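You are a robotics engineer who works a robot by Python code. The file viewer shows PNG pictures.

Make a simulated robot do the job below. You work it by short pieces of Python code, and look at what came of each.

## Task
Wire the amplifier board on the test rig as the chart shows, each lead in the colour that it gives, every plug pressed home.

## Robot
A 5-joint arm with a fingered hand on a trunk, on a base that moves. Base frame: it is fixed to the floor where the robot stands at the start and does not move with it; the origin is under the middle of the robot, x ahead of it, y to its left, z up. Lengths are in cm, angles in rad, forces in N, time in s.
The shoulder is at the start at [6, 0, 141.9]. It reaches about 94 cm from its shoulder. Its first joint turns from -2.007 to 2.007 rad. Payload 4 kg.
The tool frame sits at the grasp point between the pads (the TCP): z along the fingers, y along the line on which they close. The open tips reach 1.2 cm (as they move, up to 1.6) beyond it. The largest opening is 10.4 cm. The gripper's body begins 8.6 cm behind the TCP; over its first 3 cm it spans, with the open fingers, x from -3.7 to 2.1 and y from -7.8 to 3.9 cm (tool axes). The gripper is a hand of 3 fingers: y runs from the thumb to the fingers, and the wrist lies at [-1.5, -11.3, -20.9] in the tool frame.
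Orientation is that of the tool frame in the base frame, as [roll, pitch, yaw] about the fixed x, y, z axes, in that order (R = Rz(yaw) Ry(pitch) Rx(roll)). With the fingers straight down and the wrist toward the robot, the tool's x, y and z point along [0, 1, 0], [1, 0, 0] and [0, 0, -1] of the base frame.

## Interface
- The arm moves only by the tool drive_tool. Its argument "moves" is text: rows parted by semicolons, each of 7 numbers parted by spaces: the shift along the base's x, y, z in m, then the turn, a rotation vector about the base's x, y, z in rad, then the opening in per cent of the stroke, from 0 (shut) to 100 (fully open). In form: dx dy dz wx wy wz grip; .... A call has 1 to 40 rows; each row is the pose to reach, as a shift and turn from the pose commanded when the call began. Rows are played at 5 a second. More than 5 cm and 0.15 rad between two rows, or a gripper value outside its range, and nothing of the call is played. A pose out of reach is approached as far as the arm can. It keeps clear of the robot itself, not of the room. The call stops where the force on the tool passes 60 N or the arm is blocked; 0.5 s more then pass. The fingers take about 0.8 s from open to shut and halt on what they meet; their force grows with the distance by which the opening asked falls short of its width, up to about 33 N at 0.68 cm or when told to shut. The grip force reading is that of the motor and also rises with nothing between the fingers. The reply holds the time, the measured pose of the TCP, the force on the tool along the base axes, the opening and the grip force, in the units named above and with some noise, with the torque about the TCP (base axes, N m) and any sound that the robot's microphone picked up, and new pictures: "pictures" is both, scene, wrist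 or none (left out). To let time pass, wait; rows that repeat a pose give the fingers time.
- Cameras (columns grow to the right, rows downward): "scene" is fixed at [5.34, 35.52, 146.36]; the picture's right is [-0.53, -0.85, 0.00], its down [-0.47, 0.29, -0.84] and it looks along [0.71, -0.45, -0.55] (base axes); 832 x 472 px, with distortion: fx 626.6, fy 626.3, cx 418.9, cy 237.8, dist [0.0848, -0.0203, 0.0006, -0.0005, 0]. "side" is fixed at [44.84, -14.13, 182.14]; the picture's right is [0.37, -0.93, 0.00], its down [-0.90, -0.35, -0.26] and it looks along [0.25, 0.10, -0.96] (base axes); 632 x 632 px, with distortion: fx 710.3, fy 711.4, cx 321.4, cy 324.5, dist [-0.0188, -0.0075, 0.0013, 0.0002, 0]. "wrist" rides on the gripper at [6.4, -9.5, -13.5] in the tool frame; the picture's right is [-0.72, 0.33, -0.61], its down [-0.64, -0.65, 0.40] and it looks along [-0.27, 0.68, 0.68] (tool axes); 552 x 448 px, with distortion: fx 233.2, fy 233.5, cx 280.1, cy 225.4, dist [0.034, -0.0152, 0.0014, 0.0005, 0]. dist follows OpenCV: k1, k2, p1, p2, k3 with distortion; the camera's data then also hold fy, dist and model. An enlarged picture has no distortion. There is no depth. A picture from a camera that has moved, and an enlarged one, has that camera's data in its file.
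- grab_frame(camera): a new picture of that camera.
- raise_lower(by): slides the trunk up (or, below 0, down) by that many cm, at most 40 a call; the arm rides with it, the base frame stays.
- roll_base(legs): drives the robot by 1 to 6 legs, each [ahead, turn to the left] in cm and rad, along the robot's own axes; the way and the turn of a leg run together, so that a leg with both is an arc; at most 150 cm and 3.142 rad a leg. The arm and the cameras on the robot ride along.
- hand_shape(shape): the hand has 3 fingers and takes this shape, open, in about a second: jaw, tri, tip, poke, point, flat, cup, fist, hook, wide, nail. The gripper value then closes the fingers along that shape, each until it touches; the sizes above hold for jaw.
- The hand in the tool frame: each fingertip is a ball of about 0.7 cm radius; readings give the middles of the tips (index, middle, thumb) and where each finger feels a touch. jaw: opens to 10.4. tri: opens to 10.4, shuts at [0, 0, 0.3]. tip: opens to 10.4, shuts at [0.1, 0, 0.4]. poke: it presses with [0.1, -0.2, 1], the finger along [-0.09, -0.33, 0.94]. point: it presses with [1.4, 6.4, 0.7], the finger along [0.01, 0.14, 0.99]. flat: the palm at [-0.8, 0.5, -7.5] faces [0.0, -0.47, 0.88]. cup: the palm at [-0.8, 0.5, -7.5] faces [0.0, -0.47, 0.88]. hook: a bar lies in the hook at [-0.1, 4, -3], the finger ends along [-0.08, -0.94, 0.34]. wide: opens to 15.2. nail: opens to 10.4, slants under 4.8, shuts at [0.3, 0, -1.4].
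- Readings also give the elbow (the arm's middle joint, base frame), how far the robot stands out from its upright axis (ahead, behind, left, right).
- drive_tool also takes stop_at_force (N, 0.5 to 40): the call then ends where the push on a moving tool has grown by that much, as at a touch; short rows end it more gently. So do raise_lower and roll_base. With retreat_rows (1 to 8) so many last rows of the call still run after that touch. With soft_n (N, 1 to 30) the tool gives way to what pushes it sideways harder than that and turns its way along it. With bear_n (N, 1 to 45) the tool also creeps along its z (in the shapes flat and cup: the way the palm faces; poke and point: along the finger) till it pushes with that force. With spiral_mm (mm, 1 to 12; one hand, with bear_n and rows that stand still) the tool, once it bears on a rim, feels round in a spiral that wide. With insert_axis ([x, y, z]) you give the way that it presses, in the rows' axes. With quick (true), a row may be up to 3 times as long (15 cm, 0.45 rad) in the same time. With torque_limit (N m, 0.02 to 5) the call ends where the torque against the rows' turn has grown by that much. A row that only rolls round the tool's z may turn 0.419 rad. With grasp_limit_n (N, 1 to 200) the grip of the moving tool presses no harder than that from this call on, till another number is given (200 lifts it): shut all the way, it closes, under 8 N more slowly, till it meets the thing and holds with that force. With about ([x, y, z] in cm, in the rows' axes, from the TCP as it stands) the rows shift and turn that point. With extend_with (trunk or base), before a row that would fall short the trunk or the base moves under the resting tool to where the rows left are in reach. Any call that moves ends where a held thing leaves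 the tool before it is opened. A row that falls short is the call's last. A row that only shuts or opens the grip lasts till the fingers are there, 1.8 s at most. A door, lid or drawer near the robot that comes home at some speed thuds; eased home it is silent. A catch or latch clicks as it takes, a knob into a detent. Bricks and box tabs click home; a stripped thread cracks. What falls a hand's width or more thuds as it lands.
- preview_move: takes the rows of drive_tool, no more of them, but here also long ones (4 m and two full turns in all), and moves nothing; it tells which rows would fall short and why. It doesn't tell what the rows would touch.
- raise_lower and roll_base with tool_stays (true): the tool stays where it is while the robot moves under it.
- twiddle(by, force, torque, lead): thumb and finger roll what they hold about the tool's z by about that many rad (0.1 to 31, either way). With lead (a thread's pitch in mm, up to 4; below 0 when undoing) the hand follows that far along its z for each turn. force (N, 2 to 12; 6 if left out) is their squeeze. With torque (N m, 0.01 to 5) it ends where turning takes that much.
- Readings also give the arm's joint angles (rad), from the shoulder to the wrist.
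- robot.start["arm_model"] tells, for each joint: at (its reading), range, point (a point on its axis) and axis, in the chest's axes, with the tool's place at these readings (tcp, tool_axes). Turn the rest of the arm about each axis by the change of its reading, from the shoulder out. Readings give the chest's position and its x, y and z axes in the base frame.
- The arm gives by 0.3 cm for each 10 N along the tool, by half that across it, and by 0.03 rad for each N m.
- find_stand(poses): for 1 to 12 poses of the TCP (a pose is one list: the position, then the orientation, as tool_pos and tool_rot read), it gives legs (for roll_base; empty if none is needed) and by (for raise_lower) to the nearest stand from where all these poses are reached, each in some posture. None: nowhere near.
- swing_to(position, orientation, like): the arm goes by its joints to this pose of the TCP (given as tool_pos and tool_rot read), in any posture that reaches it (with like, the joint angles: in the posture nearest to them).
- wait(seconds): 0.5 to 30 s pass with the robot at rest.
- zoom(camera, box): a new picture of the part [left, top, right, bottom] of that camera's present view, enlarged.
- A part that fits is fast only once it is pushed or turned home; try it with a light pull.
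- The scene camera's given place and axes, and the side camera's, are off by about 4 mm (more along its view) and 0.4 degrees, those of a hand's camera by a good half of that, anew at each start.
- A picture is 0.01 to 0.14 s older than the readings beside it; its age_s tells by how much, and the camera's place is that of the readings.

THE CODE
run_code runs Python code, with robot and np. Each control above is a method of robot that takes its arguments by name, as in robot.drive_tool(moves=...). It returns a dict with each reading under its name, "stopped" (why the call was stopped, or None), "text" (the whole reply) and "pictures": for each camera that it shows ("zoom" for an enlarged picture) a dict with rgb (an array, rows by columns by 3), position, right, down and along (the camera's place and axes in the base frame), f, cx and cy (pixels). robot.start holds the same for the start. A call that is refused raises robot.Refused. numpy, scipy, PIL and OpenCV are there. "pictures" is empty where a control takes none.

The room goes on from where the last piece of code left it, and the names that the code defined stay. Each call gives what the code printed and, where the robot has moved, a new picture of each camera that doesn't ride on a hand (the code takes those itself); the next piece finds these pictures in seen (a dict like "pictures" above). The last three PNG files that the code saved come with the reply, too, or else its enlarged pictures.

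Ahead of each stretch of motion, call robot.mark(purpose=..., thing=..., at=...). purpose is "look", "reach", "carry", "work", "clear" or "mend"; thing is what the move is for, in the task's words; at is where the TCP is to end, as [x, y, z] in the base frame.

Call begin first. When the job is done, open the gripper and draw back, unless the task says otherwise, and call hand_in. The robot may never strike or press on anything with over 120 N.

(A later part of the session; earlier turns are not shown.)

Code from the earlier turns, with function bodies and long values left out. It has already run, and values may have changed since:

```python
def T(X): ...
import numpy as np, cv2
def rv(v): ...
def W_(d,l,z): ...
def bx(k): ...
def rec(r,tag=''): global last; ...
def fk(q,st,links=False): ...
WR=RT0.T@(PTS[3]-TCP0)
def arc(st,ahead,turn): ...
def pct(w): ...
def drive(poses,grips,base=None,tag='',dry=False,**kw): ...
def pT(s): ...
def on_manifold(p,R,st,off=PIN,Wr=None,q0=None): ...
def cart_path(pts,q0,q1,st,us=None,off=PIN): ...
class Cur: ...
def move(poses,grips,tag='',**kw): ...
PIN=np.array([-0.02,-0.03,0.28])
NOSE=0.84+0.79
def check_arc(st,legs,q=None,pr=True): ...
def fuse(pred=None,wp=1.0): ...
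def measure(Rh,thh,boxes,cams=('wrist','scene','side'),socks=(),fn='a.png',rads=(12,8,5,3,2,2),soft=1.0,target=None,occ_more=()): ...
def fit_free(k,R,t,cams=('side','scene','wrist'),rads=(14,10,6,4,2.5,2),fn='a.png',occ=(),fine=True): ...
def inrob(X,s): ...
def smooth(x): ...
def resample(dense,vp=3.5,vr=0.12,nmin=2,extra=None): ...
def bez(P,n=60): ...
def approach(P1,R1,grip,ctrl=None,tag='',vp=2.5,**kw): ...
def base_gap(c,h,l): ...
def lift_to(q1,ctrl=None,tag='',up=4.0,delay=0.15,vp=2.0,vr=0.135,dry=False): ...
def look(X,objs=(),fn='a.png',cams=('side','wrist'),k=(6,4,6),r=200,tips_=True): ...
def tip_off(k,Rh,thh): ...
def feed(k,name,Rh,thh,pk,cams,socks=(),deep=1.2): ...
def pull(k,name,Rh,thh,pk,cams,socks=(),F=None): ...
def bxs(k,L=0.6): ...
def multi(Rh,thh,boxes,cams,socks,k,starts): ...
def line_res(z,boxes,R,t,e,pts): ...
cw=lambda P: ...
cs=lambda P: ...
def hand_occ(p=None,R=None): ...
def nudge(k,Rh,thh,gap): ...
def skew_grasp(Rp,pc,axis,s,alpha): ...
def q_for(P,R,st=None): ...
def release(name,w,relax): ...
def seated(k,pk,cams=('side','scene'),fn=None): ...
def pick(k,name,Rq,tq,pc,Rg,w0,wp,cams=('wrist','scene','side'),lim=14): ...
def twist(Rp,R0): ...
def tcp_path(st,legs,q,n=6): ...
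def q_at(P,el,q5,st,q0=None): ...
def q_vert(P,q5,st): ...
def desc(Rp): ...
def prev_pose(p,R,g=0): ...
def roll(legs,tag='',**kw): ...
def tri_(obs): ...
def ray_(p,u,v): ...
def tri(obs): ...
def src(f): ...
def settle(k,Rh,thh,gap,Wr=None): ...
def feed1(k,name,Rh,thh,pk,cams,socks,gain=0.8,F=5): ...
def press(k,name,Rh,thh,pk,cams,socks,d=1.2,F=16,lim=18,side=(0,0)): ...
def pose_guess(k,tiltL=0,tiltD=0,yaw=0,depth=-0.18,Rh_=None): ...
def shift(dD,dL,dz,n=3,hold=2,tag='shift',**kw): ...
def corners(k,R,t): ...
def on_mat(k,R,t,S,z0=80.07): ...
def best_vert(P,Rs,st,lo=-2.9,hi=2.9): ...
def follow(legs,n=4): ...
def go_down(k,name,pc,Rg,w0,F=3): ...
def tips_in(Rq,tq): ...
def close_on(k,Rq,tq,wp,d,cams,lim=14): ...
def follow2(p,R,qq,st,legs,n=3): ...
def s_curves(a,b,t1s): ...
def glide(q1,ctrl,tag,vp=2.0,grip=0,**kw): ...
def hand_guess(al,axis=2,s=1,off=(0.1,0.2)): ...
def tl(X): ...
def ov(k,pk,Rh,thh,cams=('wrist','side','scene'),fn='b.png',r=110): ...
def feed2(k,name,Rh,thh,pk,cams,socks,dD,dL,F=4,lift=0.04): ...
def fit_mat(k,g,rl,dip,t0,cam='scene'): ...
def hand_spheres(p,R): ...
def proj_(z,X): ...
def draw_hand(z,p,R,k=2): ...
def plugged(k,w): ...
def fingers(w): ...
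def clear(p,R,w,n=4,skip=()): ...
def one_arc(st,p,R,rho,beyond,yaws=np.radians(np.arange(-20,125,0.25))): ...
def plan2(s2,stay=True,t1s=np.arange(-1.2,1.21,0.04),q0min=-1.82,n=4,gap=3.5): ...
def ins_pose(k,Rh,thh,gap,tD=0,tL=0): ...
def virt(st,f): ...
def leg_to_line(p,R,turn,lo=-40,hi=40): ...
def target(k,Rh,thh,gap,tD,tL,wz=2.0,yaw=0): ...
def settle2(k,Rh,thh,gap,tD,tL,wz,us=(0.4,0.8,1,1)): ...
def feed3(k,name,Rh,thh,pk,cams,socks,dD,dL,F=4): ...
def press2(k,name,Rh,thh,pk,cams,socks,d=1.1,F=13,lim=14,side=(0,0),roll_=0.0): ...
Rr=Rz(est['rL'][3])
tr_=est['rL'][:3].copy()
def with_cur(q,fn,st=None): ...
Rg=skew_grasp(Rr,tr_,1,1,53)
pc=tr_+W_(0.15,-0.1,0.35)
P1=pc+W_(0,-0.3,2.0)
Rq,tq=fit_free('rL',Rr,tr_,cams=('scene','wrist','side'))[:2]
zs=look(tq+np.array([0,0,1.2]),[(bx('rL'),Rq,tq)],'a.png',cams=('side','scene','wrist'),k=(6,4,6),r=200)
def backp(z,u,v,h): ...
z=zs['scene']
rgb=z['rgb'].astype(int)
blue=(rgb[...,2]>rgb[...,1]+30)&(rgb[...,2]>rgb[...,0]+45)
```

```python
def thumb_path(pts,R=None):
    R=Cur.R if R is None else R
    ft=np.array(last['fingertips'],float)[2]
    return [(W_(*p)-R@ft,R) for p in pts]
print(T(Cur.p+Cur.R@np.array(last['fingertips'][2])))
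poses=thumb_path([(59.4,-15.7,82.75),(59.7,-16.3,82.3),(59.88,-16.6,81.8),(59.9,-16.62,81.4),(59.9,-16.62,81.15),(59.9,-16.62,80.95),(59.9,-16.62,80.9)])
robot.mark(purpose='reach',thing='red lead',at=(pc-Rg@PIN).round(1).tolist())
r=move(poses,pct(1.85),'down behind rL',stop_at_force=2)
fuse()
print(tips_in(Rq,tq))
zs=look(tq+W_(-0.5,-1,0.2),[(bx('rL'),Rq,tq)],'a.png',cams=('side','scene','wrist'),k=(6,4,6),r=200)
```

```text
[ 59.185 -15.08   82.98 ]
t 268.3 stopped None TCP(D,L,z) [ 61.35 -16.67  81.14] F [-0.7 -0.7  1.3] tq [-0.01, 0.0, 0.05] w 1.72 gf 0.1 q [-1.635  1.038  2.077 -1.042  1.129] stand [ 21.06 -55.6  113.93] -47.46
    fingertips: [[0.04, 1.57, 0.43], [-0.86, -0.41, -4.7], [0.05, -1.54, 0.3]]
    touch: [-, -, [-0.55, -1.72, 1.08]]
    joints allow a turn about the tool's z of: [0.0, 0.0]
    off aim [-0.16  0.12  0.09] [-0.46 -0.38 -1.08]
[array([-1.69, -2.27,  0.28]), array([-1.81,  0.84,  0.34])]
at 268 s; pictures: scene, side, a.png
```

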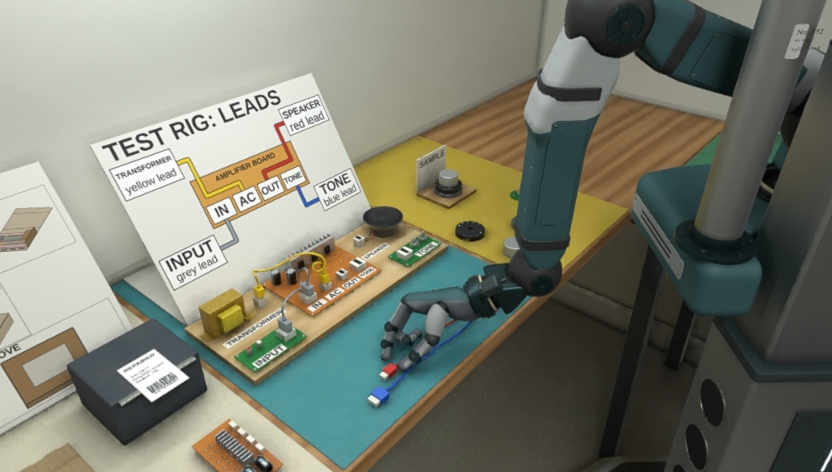

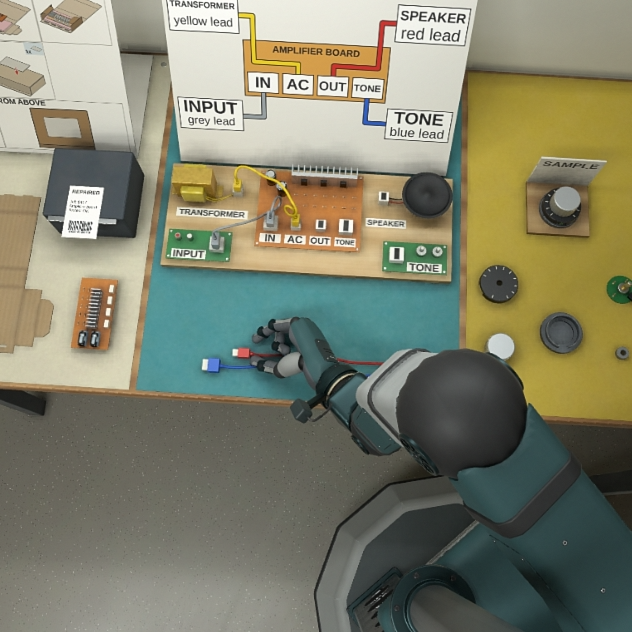

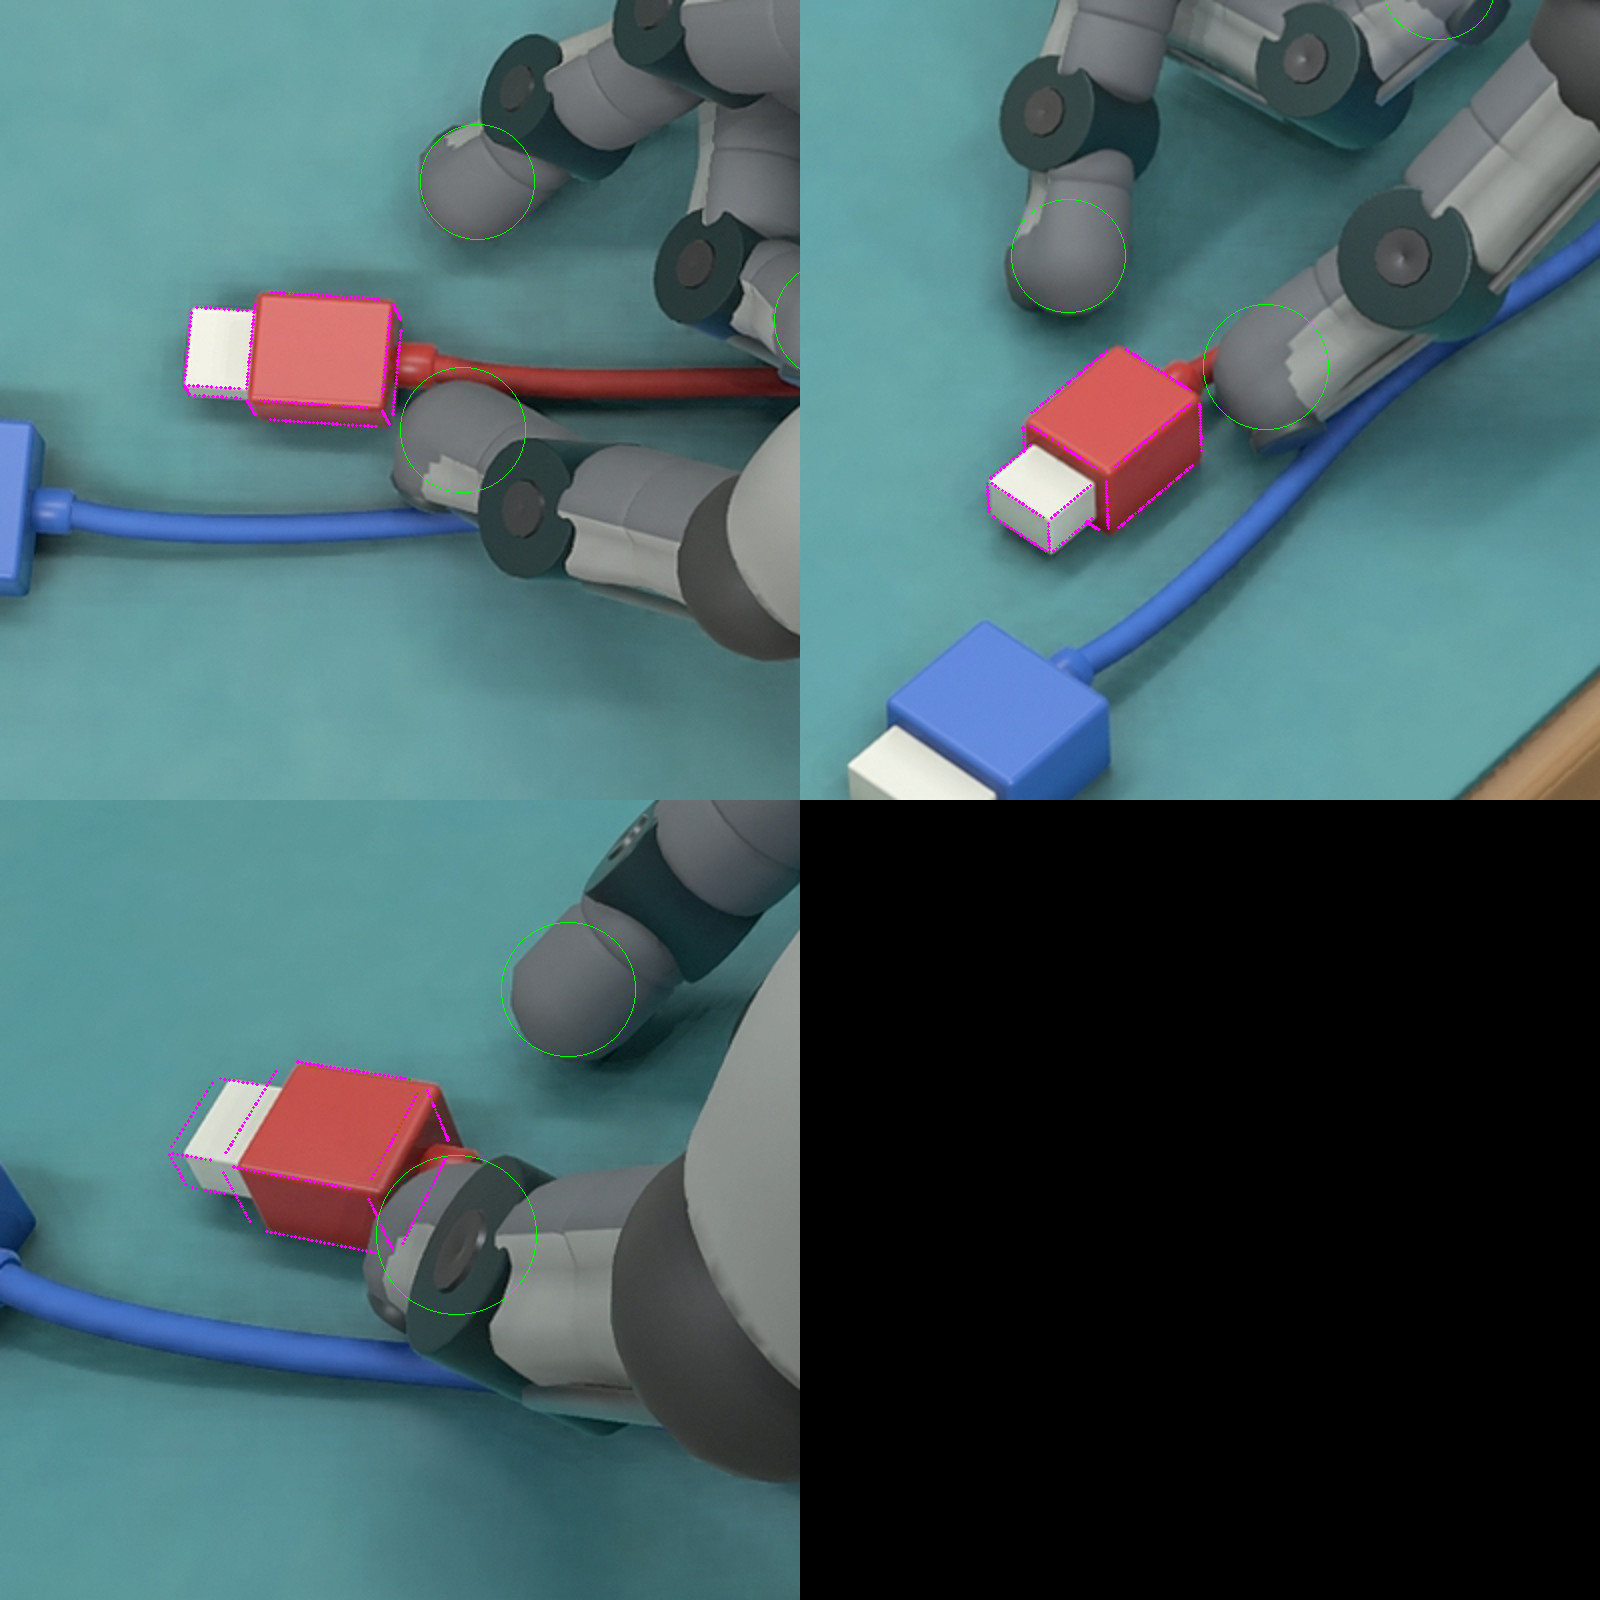

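```python
P0=Cur.p+Cur.R@PIN
poses=[]
for d in [(-0.2,0,0.12),(-0.45,0.15,0.15),(-0.52,0.6,0.15),(-0.5,1.1,0.13),(-0.42,1.45,0.06),(-0.42,1.45,0.0)]:
    (pp,Rp_),q_,e_,er_=on_manifold(P0+W_(*d),Cur.R,Cur.st,PIN)
    poses.append((pp,Rp_))
robot.mark(purpose='reach',thing='red lead',at=poses[-1][0].round(1).tolist())
r=drive(poses,pct(1.85),(Cur.p.copy(),Cur.R.copy()),'slide to rL',stop_at_force=3)
fuse()
Rq,tq=fit_free('rL',Rq,tq,cams=('scene','side'),fn=None)[:2]
print(tips_in(Rq,tq))
zs=look(tq+W_(-0.5,0,0.2),[(bx('rL'),Rq,tq)],'a.png',cams=('side','scene','wrist'),k=(6,4,6),r=200)
```

```text
t 270.0 stopped None TCP(D,L,z) [ 61.08 -15.16  81.11] F [-0.2 -0.8  2.5] tq [0.01, 0.01, 0.01] w 1.67 gf 0.1 q [-1.658  1.044  2.047 -1.018  1.145] stand [ 21.24 -55.72 113.91] -47.32
    fingertips: [[0.04, 1.57, 0.43], [-0.86, -0.41, -4.7], [0.07, -1.78, 0.35]]
    touch: [[-0.5, 1.63, 1.21], -, [-0.5, -1.94, 1.17]]
    joints allow a turn about the tool's z of: [0.0, 0.0]
   fit: n [165, 177] median px 0.12 sd [0.   0.   0.01] [0.4 0.5 0.2]
   rL [ 60.79 -14.66  80.62] nose bearing 89.6, dip 0.7 width axis [-1.    0.01 -0.  ] thickness axis [-0.    0.01  1.  ]
[array([-0.16, -1.82,  0.32]), array([-0.28,  1.53,  0.4 ])]
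at 270 s; pictures: scene, side, a.png
```

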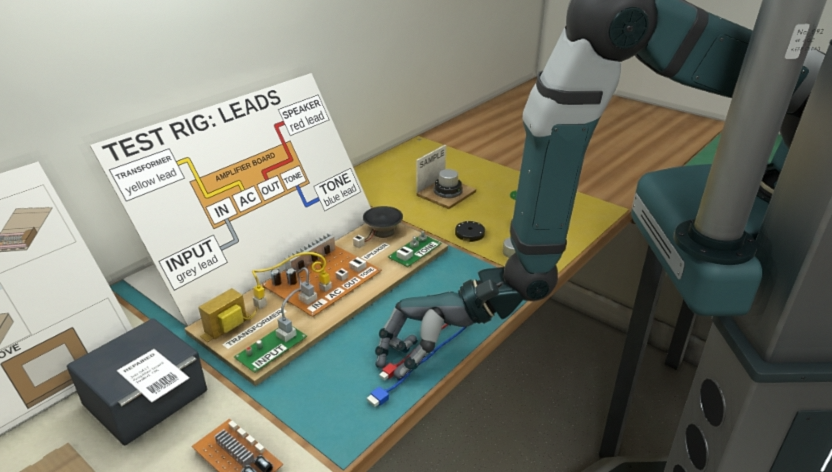

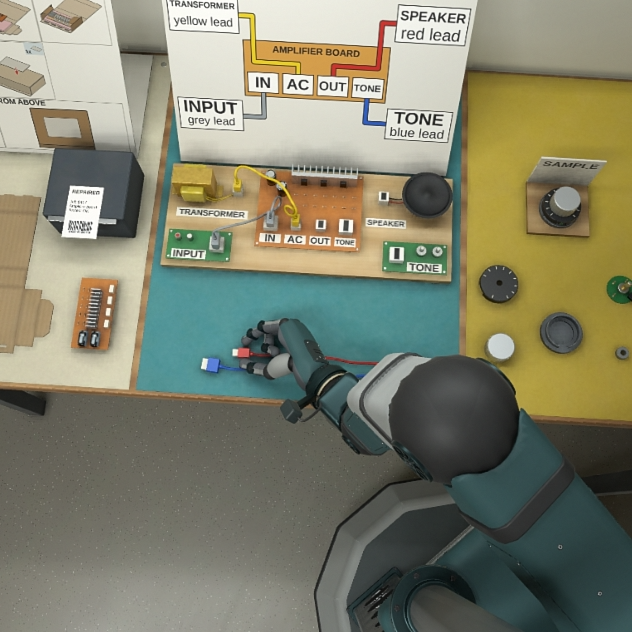

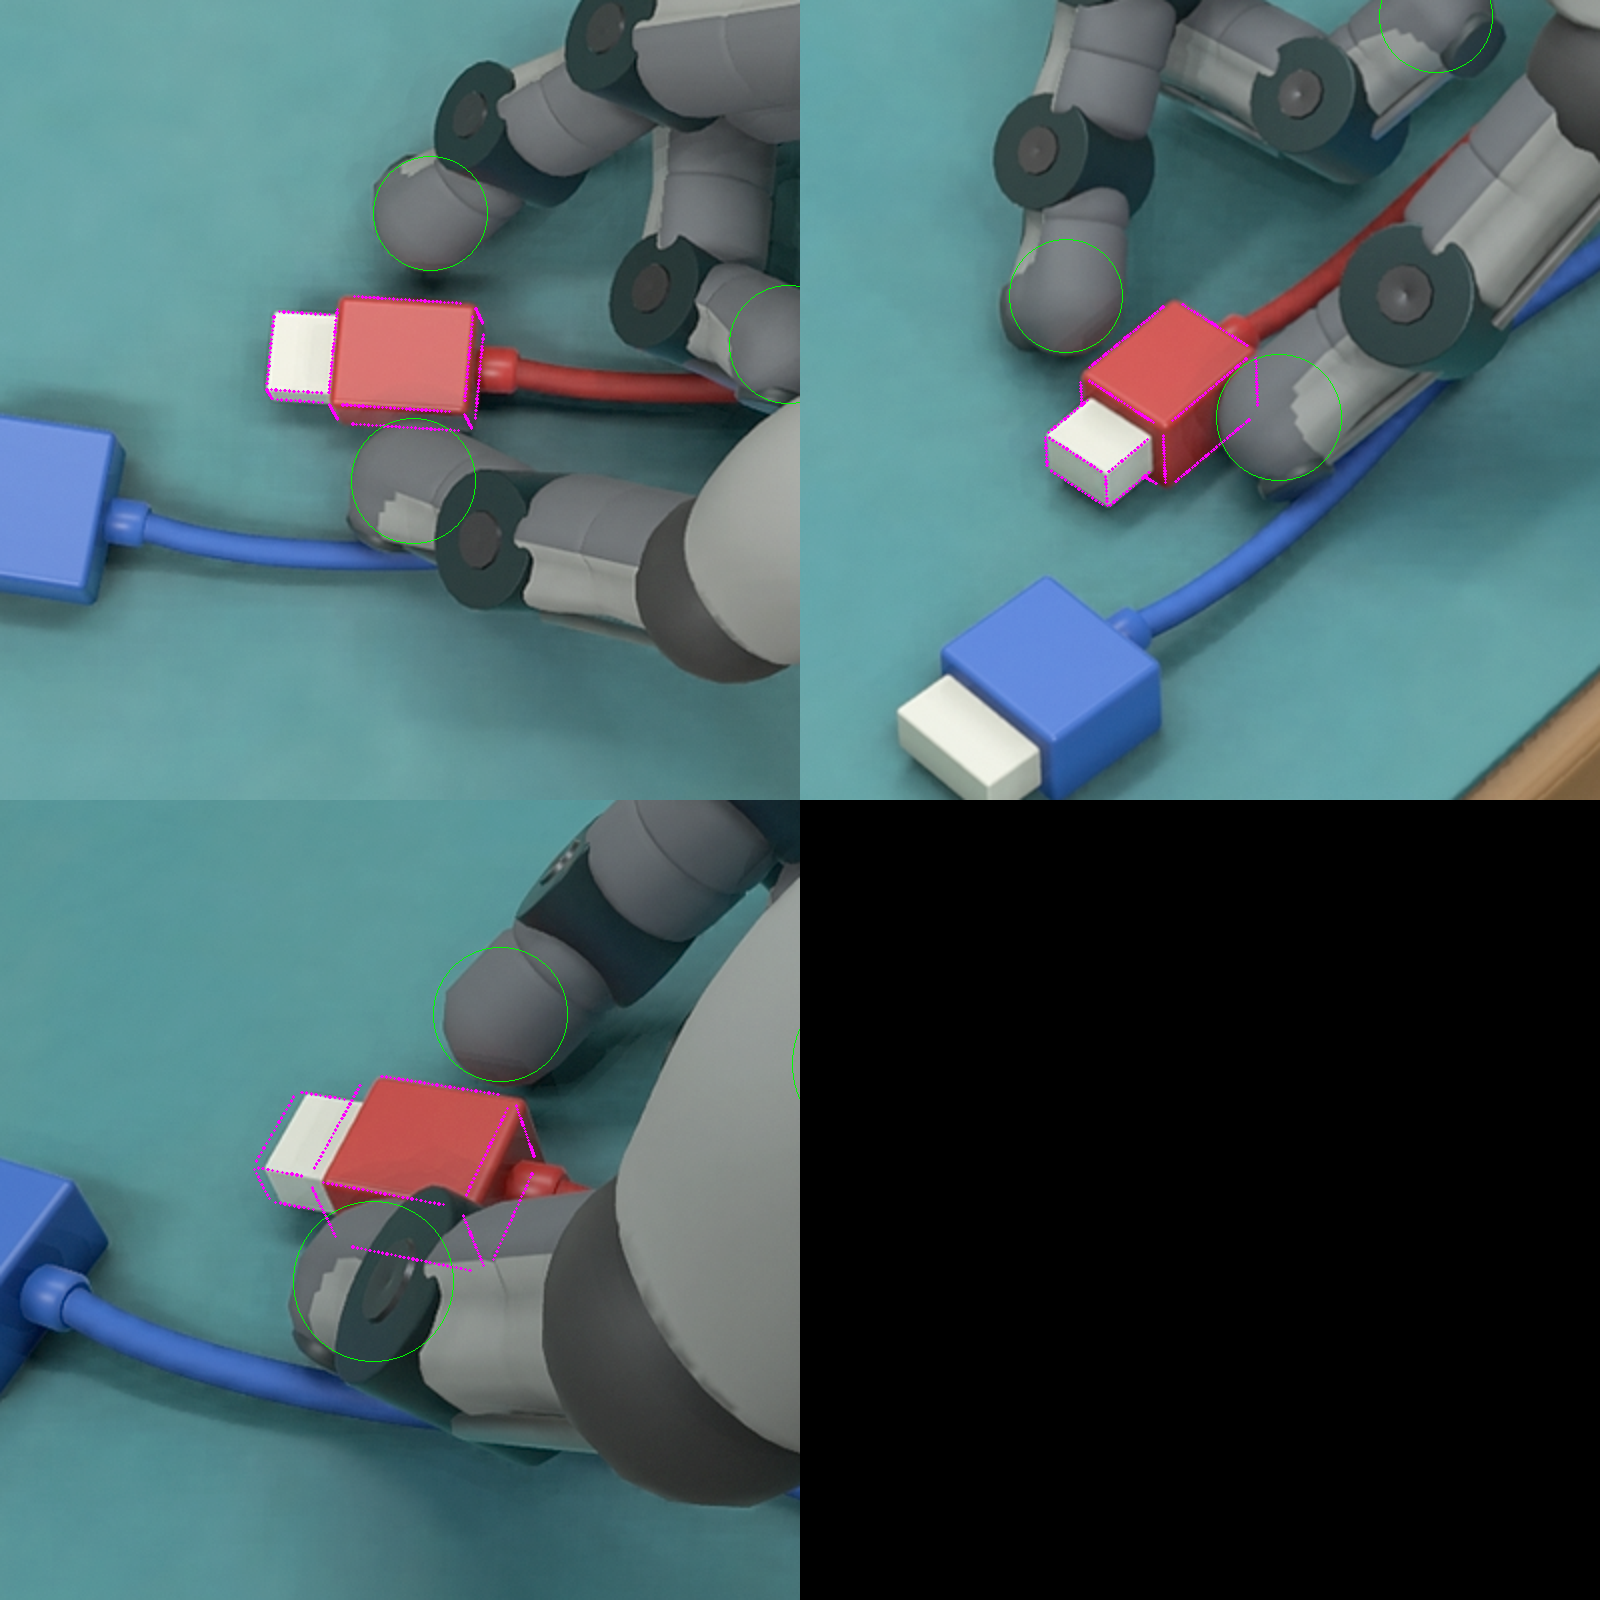

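```python
robot.mark(purpose='reach',thing='red lead',at=Cur.p.round(1).tolist())
Rh,thh=close_on('rL',Rq,tq,1.38,W_(-0.12,0.03,-0.12),('scene','side','wrist'),lim=14)
def alpha_of(Rh): 
    return round(float(np.degrees(np.arctan2(Rh[2,0],abs(Rh[0,0])))),1)
print('alpha',alpha_of(Rh),Rh.round(2))
```

```text
t 271.7 stopped None TCP(D,L,z) [ 60.98 -15.15  81.03] F [0.6 0.  0.4] tq [-0.01, 0.03, -0.02] w 1.5 gf 6.1 q [-1.658  1.047  2.049 -1.021  1.145] stand [ 21.34 -55.67 114.  ] -47.2
    mean force: [-0.63, 0.0, 0.75]
    fingertips: [[0.1, 1.14, 0.28], [-0.77, -0.31, -5.72], [0.06, -1.43, 0.25]]
    touch: [[0.09, 0.61, 0.3], -, [-0.05, -0.91, 0.36]]
    joints allow a turn about the tool's z of: [0.0, 0.0]
   fit n [('scene', 144), ('side', 133), ('wrist', 89)] [] px 0.15 tool moved [-0.02  0.04  0.06] in hand [-0.07 -0.15  0.58] turned [ 1.9  1.  -0.7] pinch in plug [-0.16 -0.06  0.31]
alpha 52.5 [[ 0.61 -0.    0.79]
 [-0.01 -1.    0.01]
 [ 0.79 -0.01 -0.61]]
at 272 s; pictures: scene, side, a.png
```

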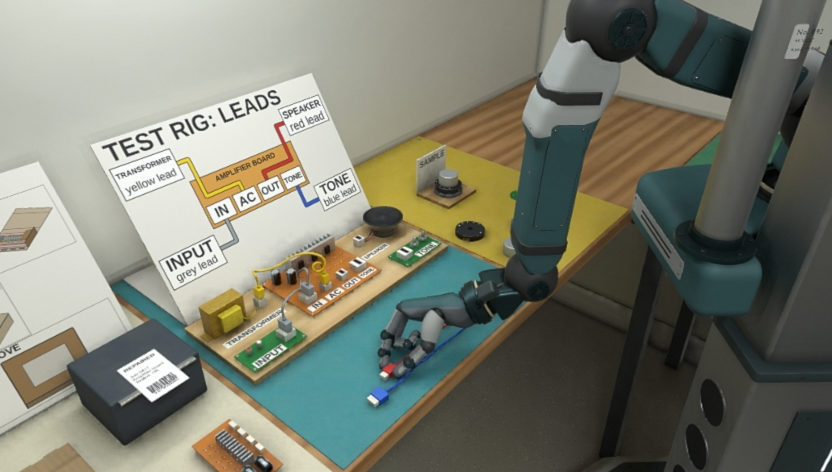

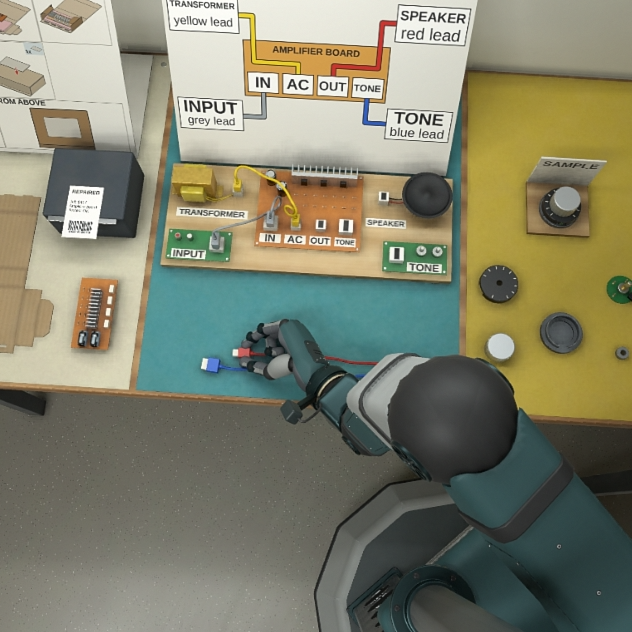

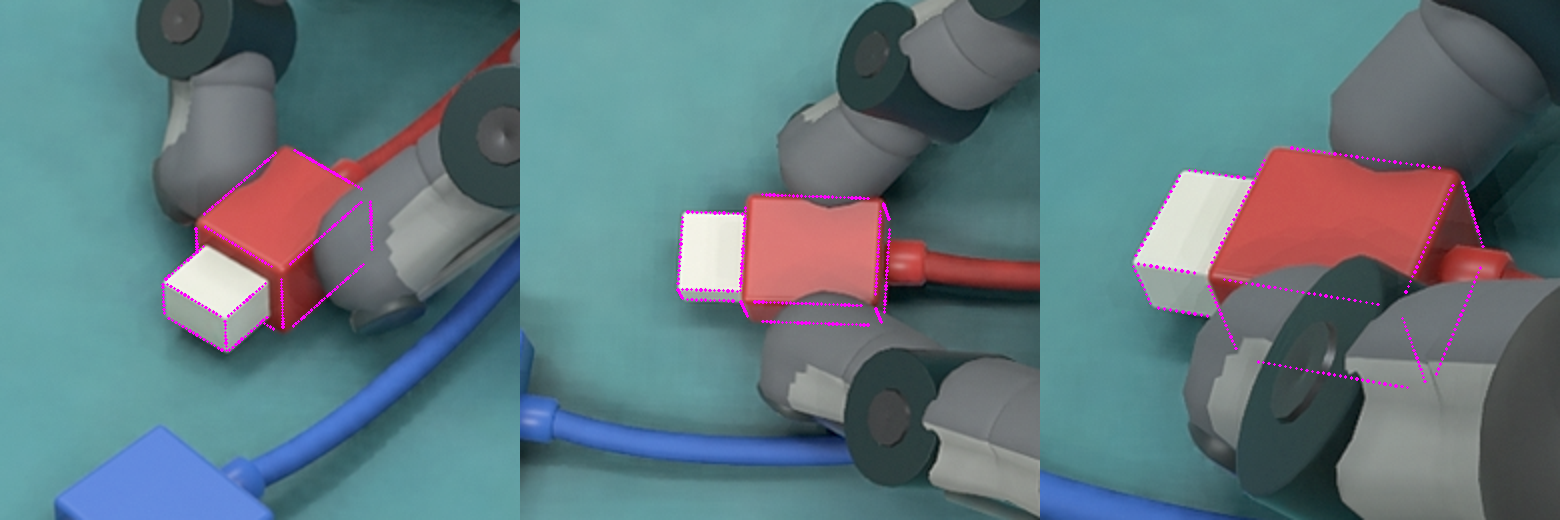

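```python
def Rh_drop(Rh,thh,deg):
    # plug pivots about the pinch line so that alpha falls by deg
    c=np.array(last['fingertips'],float)[[0,2]].mean(0)
    for sg in (1,-1):
        Q=rv(np.array([0,1,0.])*np.radians(deg)*sg)
        if alpha_of(Q@Rh)<alpha_of(Rh): return Q@Rh, c+Q@(thh-c)
Rh2,th2=Rh_drop(Rh,thh,2.5)
pI,RI=ins_pose('OUT',Rh2,th2,0.2,3,-3)
print(T(pI),np.array([T(RI[:,i]) for i in range(3)]).round(2),'wrist',T(pI+RI@WR))
print(clear(pI,RI,1.4,5,skip=('sOUT',)))
for rho in (56,58,60,62,64):
    e,s2,yaw,leg=one_arc(Cur.st,pI,RI,rho,False)
    q=q_for(pI,RI,s2)
    r_=leg[0]/leg[1]; h=Cur.st[3]
    icr=T(np.r_[Cur.st[:2]+r_*np.array([-np.sin(h),np.cos(h)]),0])
    print(rho,round(e,3),pT(s2),round(np.degrees(yaw),1),np.round(leg,3),q.round(2),'ICR',icr.round(1))
    check_arc(Cur.st,[leg],Cur.q)
```

```text
[ 80.829 -24.407  85.199] [[ 0.04  0.8  -0.6 ]
 [ 1.    0.    0.06]
 [ 0.05 -0.6  -0.8 ]] wrist [ 68.357 -13.064 102.069]
rAC 1.8@z-2 pAC 1.8@z-2 amp 2.6@z0 sAC 2.8@z0 sTONEa 2.9@z0
56 0.012 [  28.21   24.02  114.01 -142.67] 106.0 [-89.881  -1.664] [-1.85  1.04  1.44 -0.27 -0.85] ICR [ 61.  -18.9   0. ]
   end [  28.2    24.02  114.01 -142.67] clearance leg, mast-table, mast-table2 [ 8.5  4.5 21.8] [[62.0, -15.0], [63.0, -16.0], [64.0, -17.0], [65.0, -18.0], [65.0, -19.0]]
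58 0.058 [  26.43   25.44  114.01 -139.92] 103.2 [-90.696  -1.616] [-1.8   1.09  1.34 -0.21 -0.85] ICR [ 62.5 -17.5   0. ]
   end [  26.37   25.44  114.01 -139.92] clearance leg, mast-table, mast-table2 [ 9.2  6.4 21.8] [[62.0, -15.0], [63.0, -15.0], [64.0, -15.0], [64.0, -15.0], [65.0, -16.0]]
60 0.005 [  24.65   26.83  114.01 -137.42] 100.8 [-91.587  -1.572] [-1.76  1.14  1.23 -0.15 -0.85] ICR [ 64.1 -16.1   0. ]
   end [  24.66   26.83  114.01 -137.42] clearance leg, mast-table, mast-table2 [ 9.9  8.1 21.8] [[61.0, -14.0], [62.0, -13.0], [63.0, -13.0], [64.0, -13.0], [65.0, -13.0]]
62 0.019 [  22.87   28.21  114.01 -134.92] 98.3 [-92.517  -1.529] [-1.72  1.19  1.11 -0.09 -0.85] ICR [ 65.7 -14.5   0. ]
   end [  22.88   28.21  114.01 -134.92] clearance leg, mast-table, mast-table2 [10.7  9.9 21.8] [[61.0, -14.0], [61.0, -12.0], [62.0, -11.0], [64.0, -10.0], [65.0, -10.0]]
64 0.018 [  21.07   29.59  114.01 -132.42] 95.8 [-93.484  -1.485] [-1.67  1.26  0.96 -0.01 -0.85] ICR [ 67.5 -12.9   0. ]
   end [  21.05   29.59  114.01 -132.42] clearance leg, mast-table, mast-table2 [11.5 11.8 21.8] [[61.0, -13.0], [61.0, -11.0], [62.0, -9.0], [63.0, -8.0], [65.0, -7.0]]
at 272 s; pictures: none, as the robot has not moved
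```

```python
(pp,Rp_),q1,e_,er_=on_manifold(W_(67.5,-15,84.6),Cur.R,Cur.st,PIN)
print(q1.round(2),np.degrees(T(er_)).round(1))
robot.mark(purpose='carry',thing='red lead',at=pp.round(1).tolist())
r=lift_to(q1,ctrl=None,tag='lift rL',up=3.5,delay=0.15,vp=1.5)
fuse()
Rh,thh=measure(Rh,thh,bx('rL'),('wrist','scene','side'),soft=2)
print('alpha',alpha_of(Rh))
```

```text
[-1.58  0.96  1.97 -0.86  1.11] [-1.4 -1.3 -3.5]
   9 rows; camera lowest 94.4 wrist farthest D 55.2
t 274.0 stopped None TCP(D,L,z) [ 67.48 -15.33  84.69] F [-0.2 -0.5  0.3] tq [-0.04, 0.04, 0.0] w 1.5 gf 6.3 q [-1.58   0.963  1.972 -0.859  1.101] stand [ 21.21 -55.66 113.94] -47.42
    fingertips: [[0.1, 1.14, 0.28], [-0.8, -0.29, -5.77], [0.06, -1.27, 0.19]]
    touch: [[0.14, 0.63, 0.26], -, [0.03, -0.79, 0.29]]
    joints allow a turn about the tool's z of: [0.0, 0.0]
    off aim [-0.01 -0.12 -0.08] [-0.14 -0.09  0.03]
   fit n [('wrist', 78), ('scene', 135), ('side', 125)] [] px 0.14 tool moved [-0.07  0.09  0.07] in hand [-0.11 -0.08  0.67] turned [ 0.6  0.9 -1.1] pinch in plug [-0.22 -0.06  0.42]
alpha 51.7
at 274 s; pictures: scene, side, a.png
```

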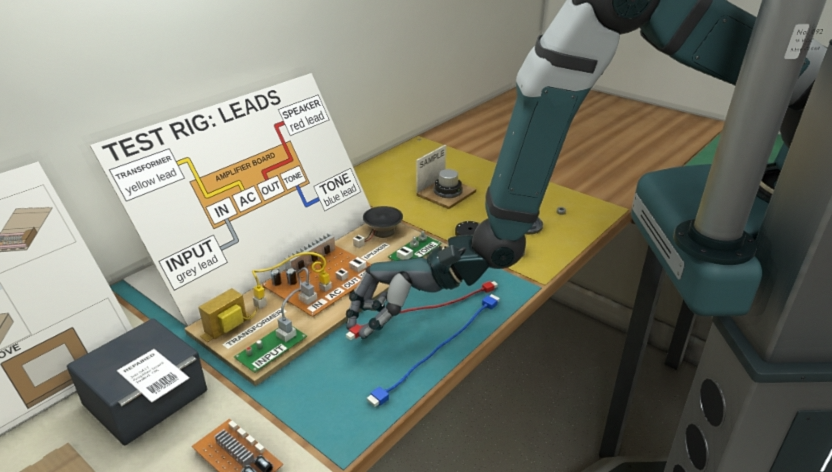

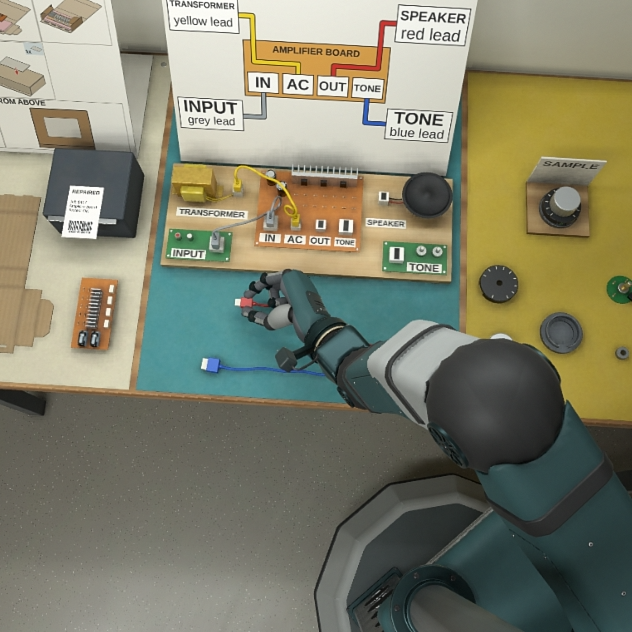

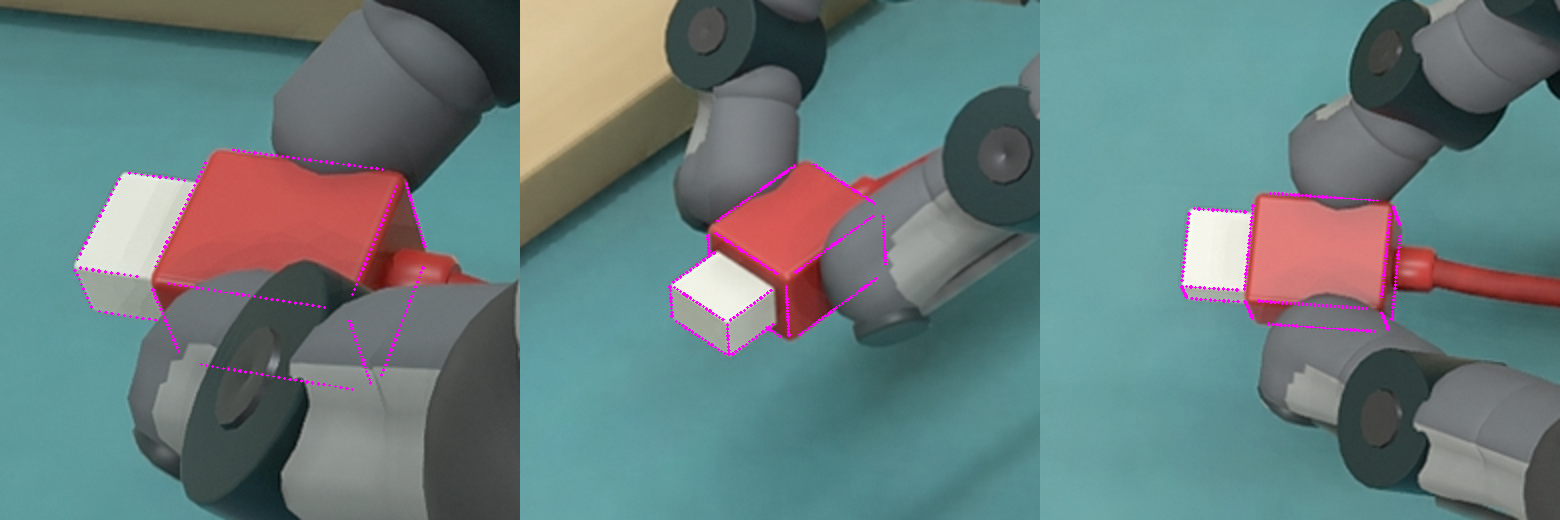

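```python
Rh2,th2=Rh_drop(Rh,thh,1.5)
pI,RI=ins_pose('OUT',Rh2,th2,0.2,3,-3)
e,s2,yaw,leg=one_arc(Cur.st,pI,RI,60.5,False)
print(pT(s2),np.degrees(yaw),leg,q_for(pI,RI,s2).round(2))
_,ck=check_arc(Cur.st,[leg],Cur.q)
for u in np.linspace(0,1,7):
    p_,R_=fk(Cur.q,arc(Cur.st,leg[0]*u,leg[1]*u)); print(T(p_).round(1),clear(p_,R_,1.4,2))
assert min(ck)>3.5
robot.mark(purpose='carry',thing='red lead',at=fk(Cur.q,s2)[0].round(1).tolist())
r=roll([leg],'orbit to OUT')
Rh,thh=measure(Rh,thh,bx('rL'),('wrist','scene','side'),soft=2)
print('alpha',alpha_of(Rh))
print(target('OUT',Rh,thh,0.2,3,-3)[2:])
```

```text
[  23.91   27.38  113.98 -136.44] 99.75 (np.float64(-91.92063599996861), np.float64(-1.5520576599439164)) [-1.74  1.15  1.2  -0.15 -0.83]
   end [  23.95   27.38  113.98 -136.44] clearance leg, mast-table, mast-table2 [10.2  8.8 21.9] [[67.0, -16.0], [67.0, -17.0], [67.0, -18.0], [66.0, -18.0], [65.0, -18.0]]
[ 67.4 -15.3  84.7] mat 3.8@z0 rig 4.8@z-3
[ 67.4 -16.   84.7] mat 3.8@z0 rig 5.3@z0
[ 67.2 -16.6  84.7] mat 3.8@z0 rig 5.5@z0
[ 66.8 -17.2  84.7] mat 3.8@z0 rig 5.9@z0
[ 66.3 -17.7  84.7] mat 3.8@z0 rig 6.5@z0
[ 65.7 -18.   84.7] mat 3.8@z0 rig 7.3@z0
[ 65.1 -18.2  84.7] mat 3.8@z0 rig 8.2@z0
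t 279.4 stopped None TCP(D,L,z) [ 65.   -19.22  84.75] F [ 1.4 -0.6 -0.3] tq [-0.03, 0.0, -0.02] w 1.03 gf 6.5 q [-1.58   0.963  1.97  -0.857  1.101] stand [ 24.31  26.82 113.97] -137.03
    fingertips: [[0.08, 1.11, 0.42], [-0.76, -0.29, -5.91], [0.1, -1.3, 0.28]]
    touch: [[0.13, 0.64, 0.41], -, [0.04, -0.75, 0.34]]
    cut short: leg 1
    wanted [  23.95   27.38  113.98 -136.44] got [  24.21   26.66  113.99 -136.97]
   fit n [('wrist', 77), ('scene', 43), ('side', 137)] [] px 0.18 tool moved [0.06 0.02 0.03] in hand [-0.1  -0.08  0.8 ] turned [2.2 1.9 1.8] pinch in plug [-0.22 -0.    0.44]
alpha 49.7
(array([-1.759,  1.138,  1.246, -0.2  , -0.878]), array([ 1.3, -1.7, -0.7]))
at 280 s; pictures: scene, side, a.png
```

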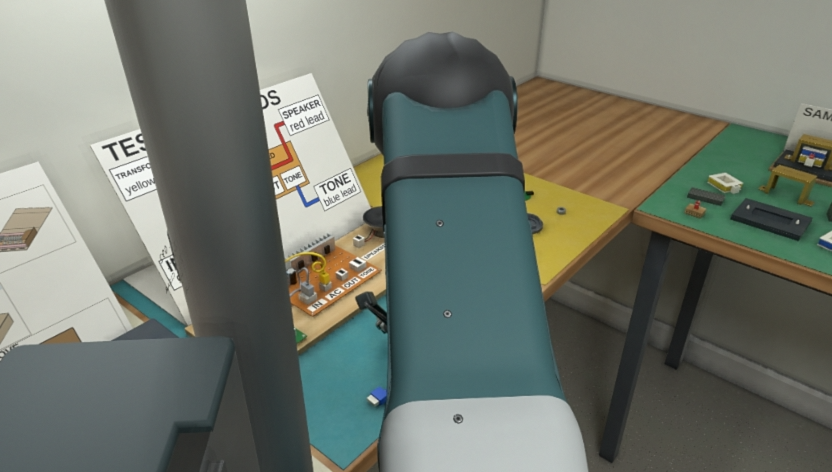

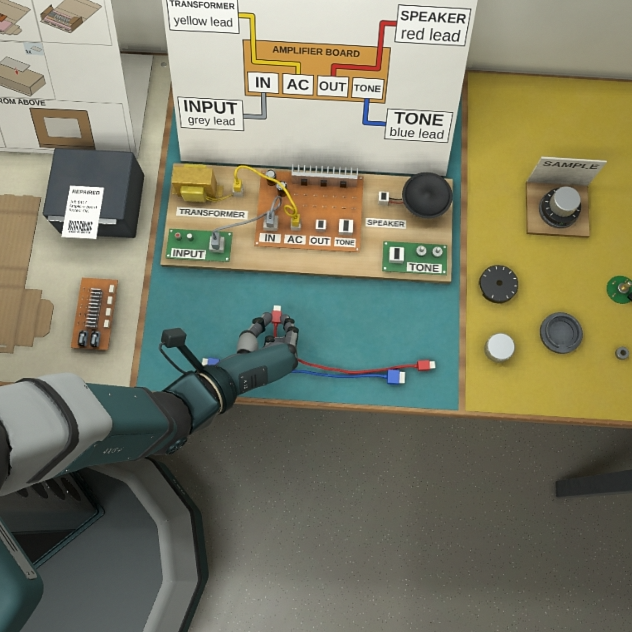

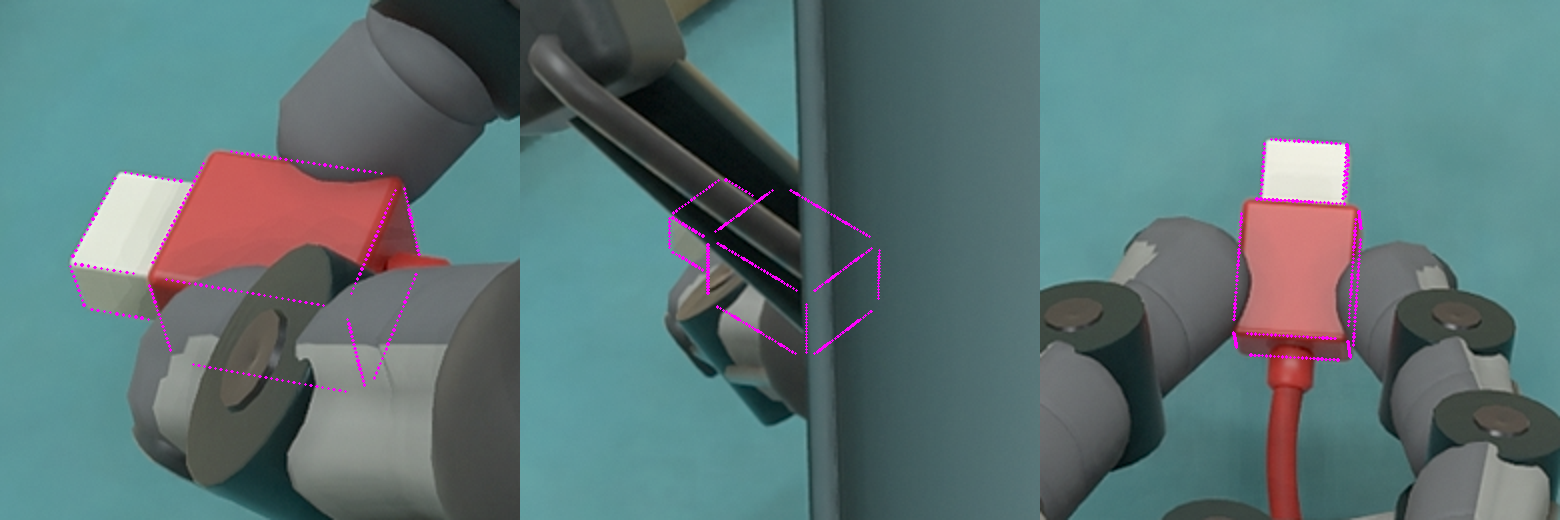

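```python
Rh,thh=measure(Rh,thh,bx('rL'),('wrist','side'),soft=2,fn=None)
print('alpha',alpha_of(Rh),Rh.round(2))
for wz in (2,1,0.5):
    print(wz,target('OUT',Rh,thh,0.2,3,-3,wz)[2:])
def hover2(k,Rh,thh,gap,tD,tL,wz,ctrl,up=2.5,vp=2.0,dry=False,u0=0.0,u1=0.88,w=1.4,name=None):
    ph,Rv_,q1,tn=target(k,Rh,thh,gap,tD,tL,wz)
    P_=Cur.p+Cur.R@PIN; Pt=ph+Rv_@PIN
    dense,qs=cart_path(bez([P_]+list(ctrl)+[Pt+np.array([0,0,up]),Pt]),Cur.q.copy(),q1,Cur.st,smooth((np.linspace(0,1,60)-u0)/(u1-u0)))
    dense[0]=(Cur.p,Cur.R)
    poses,us=resample(dense,vp,0.135,extra=np.r_[np.ones(49),np.linspace(1,2,10)])
    if dry:
        print(len(poses),'turn',tn,q1.round(2))
        for p,R in poses: print(T(p).round(1),'tip',T(p+R@(thh+Rh[:,0]*NOSE)).round(1),'nose',T(R@Rh[:,0]).round(2),clear(p,R,w,2))
        return poses
    robot.mark(purpose='carry',thing=name,at=poses[-1][0].round(1).tolist())
    return move(poses,0,'hover '+k)
ps=hover2('OUT',Rh,thh,0.8,3,-3,1.0,[W_(67,-21,87),W_(73,-25,88.5)],dry=True)
```

```text
fit n [('wrist', 77), ('side', 137)] [] px 0.17 tool moved [ 0.    0.01 -0.01] in hand [-0.11 -0.07  0.81] turned [0.2 0.  0.1] pinch in plug [-0.22  0.    0.45]
alpha 49.7 [[ 0.65  0.01  0.76]
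 [-0.04 -1.    0.05]
 [ 0.76 -0.06 -0.64]]
2 (array([-1.759,  1.137,  1.248, -0.203, -0.88 ]), array([ 1.2, -1.6, -0.7]))
1 (array([-1.757,  1.137,  1.248, -0.203, -0.858]), array([ 2. , -2.3, -1.6]))
0.5 (array([-1.756,  1.137,  1.247, -0.203, -0.841]), array([ 2.6, -2.8, -2.2]))
21 turn [ 2.  -2.3 -1.6] [-1.76  1.12  1.25 -0.2  -0.86]
[ 65.2 -19.5  85. ] tip [ 67.4 -19.4  84.5] nose [1.   0.01 0.03] mat 4.1@z0 rig 8.1@z0
[ 65.8 -20.   85.6] tip [ 68.  -19.9  85. ] nose [1.   0.03 0.  ] mat 4.6@z0 rig 7.9@z0
[ 66.8 -20.7  86.2] tip [ 68.9 -20.5  85.4] nose [ 0.99  0.08 -0.07] mat 5.2@z0 rig 7.4@z0
[ 67.7 -21.2  86.6] tip [ 69.7 -20.9  85.7] nose [ 0.98  0.15 -0.17] mat 5.5@z0 rig 7.0@z0
[ 68.5 -21.6  86.9] tip [ 70.4 -21.3  85.8] nose [ 0.94  0.2  -0.26] mat 5.7@z0 rig 6.6@z0
[ 69.2 -21.9  87.2] tip [ 71.  -21.6  85.8] nose [ 0.9   0.24 -0.35] mat 5.9@z0 rig 6.3@z0
[ 69.9 -22.2  87.3] tip [ 71.5 -21.8  85.8] nose [ 0.85  0.28 -0.45] mat 6.0@z0 rig 6.1@z0
[ 70.5 -22.5  87.5] tip [ 72.  -22.1  85.8] nose [ 0.79  0.31 -0.53] rig 5.9@z0 mat 6.1@z0
[ 71.2 -22.7  87.6] tip [ 72.5 -22.3  85.8] nose [ 0.72  0.32 -0.62] rig 5.7@z0 mat 6.2@z0
[ 71.9 -22.9  87.7] tip [ 73.  -22.6  85.8] nose [ 0.64  0.32 -0.7 ] rig 5.6@z0 mat 6.3@z0
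[ 72.5 -23.1  87.8] tip [ 73.5 -22.9  85.8] nose [ 0.56  0.32 -0.77] rig 5.4@z0 mat 6.4@z0
[ 73.2 -23.3  87.9] tip [ 74.  -23.1  85.8] nose [ 0.47  0.3  -0.83] rig 5.4@z0 pAC 6.4@z0
[ 74.  -23.5  87.9] tip [ 74.6 -23.4  85.8] nose [ 0.39  0.27 -0.88] rig 5.4@z0 pAC 5.8@z0
[ 74.7 -23.6  88. ] tip [ 75.2 -23.7  85.7] nose [ 0.3   0.23 -0.93] pAC 5.3@z0 rAC 5.3@z-1
[ 75.6 -23.8  87.9] tip [ 75.9 -24.   85.7] nose [ 0.22  0.18 -0.96] rAC 4.6@z-1 pAC 4.6@z0
[ 76.6 -24.   87.9] tip [ 76.8 -24.3  85.7] nose [ 0.13  0.12 -0.98] rAC 3.8@z-1 pAC 4.0@z0
[ 78.1 -24.1  87.7] tip [ 78.2 -24.6  85.5] nose [ 0.06  0.05 -1.  ] rAC 3.0@z-1 pAC 3.4@z0
[ 79.7 -24.2  87.2] tip [ 79.8 -24.7  85. ] nose [ 0.04  0.03 -1.  ] rAC 2.5@z-2 pAC 3.0@z0
[ 80.5 -24.2  86.6] tip [ 80.6 -24.7  84.4] nose [ 0.04  0.03 -1.  ] rAC 2.2@z-2 pAC 2.6@z-1
[ 80.7 -24.2  86.1] tip [ 80.8 -24.7  83.9] nose [ 0.04  0.03 -1.  ] rAC 1.9@z-2 sOUT 2.2@z0
[ 80.7 -24.2  85.9] tip [ 80.8 -24.7  83.7] nose [ 0.04  0.03 -1.  ] rAC 1.9@z-2 sOUT 2.0@z0
at 280 s; pictures: 1219_zoom.png, 1220_zoom.png
```

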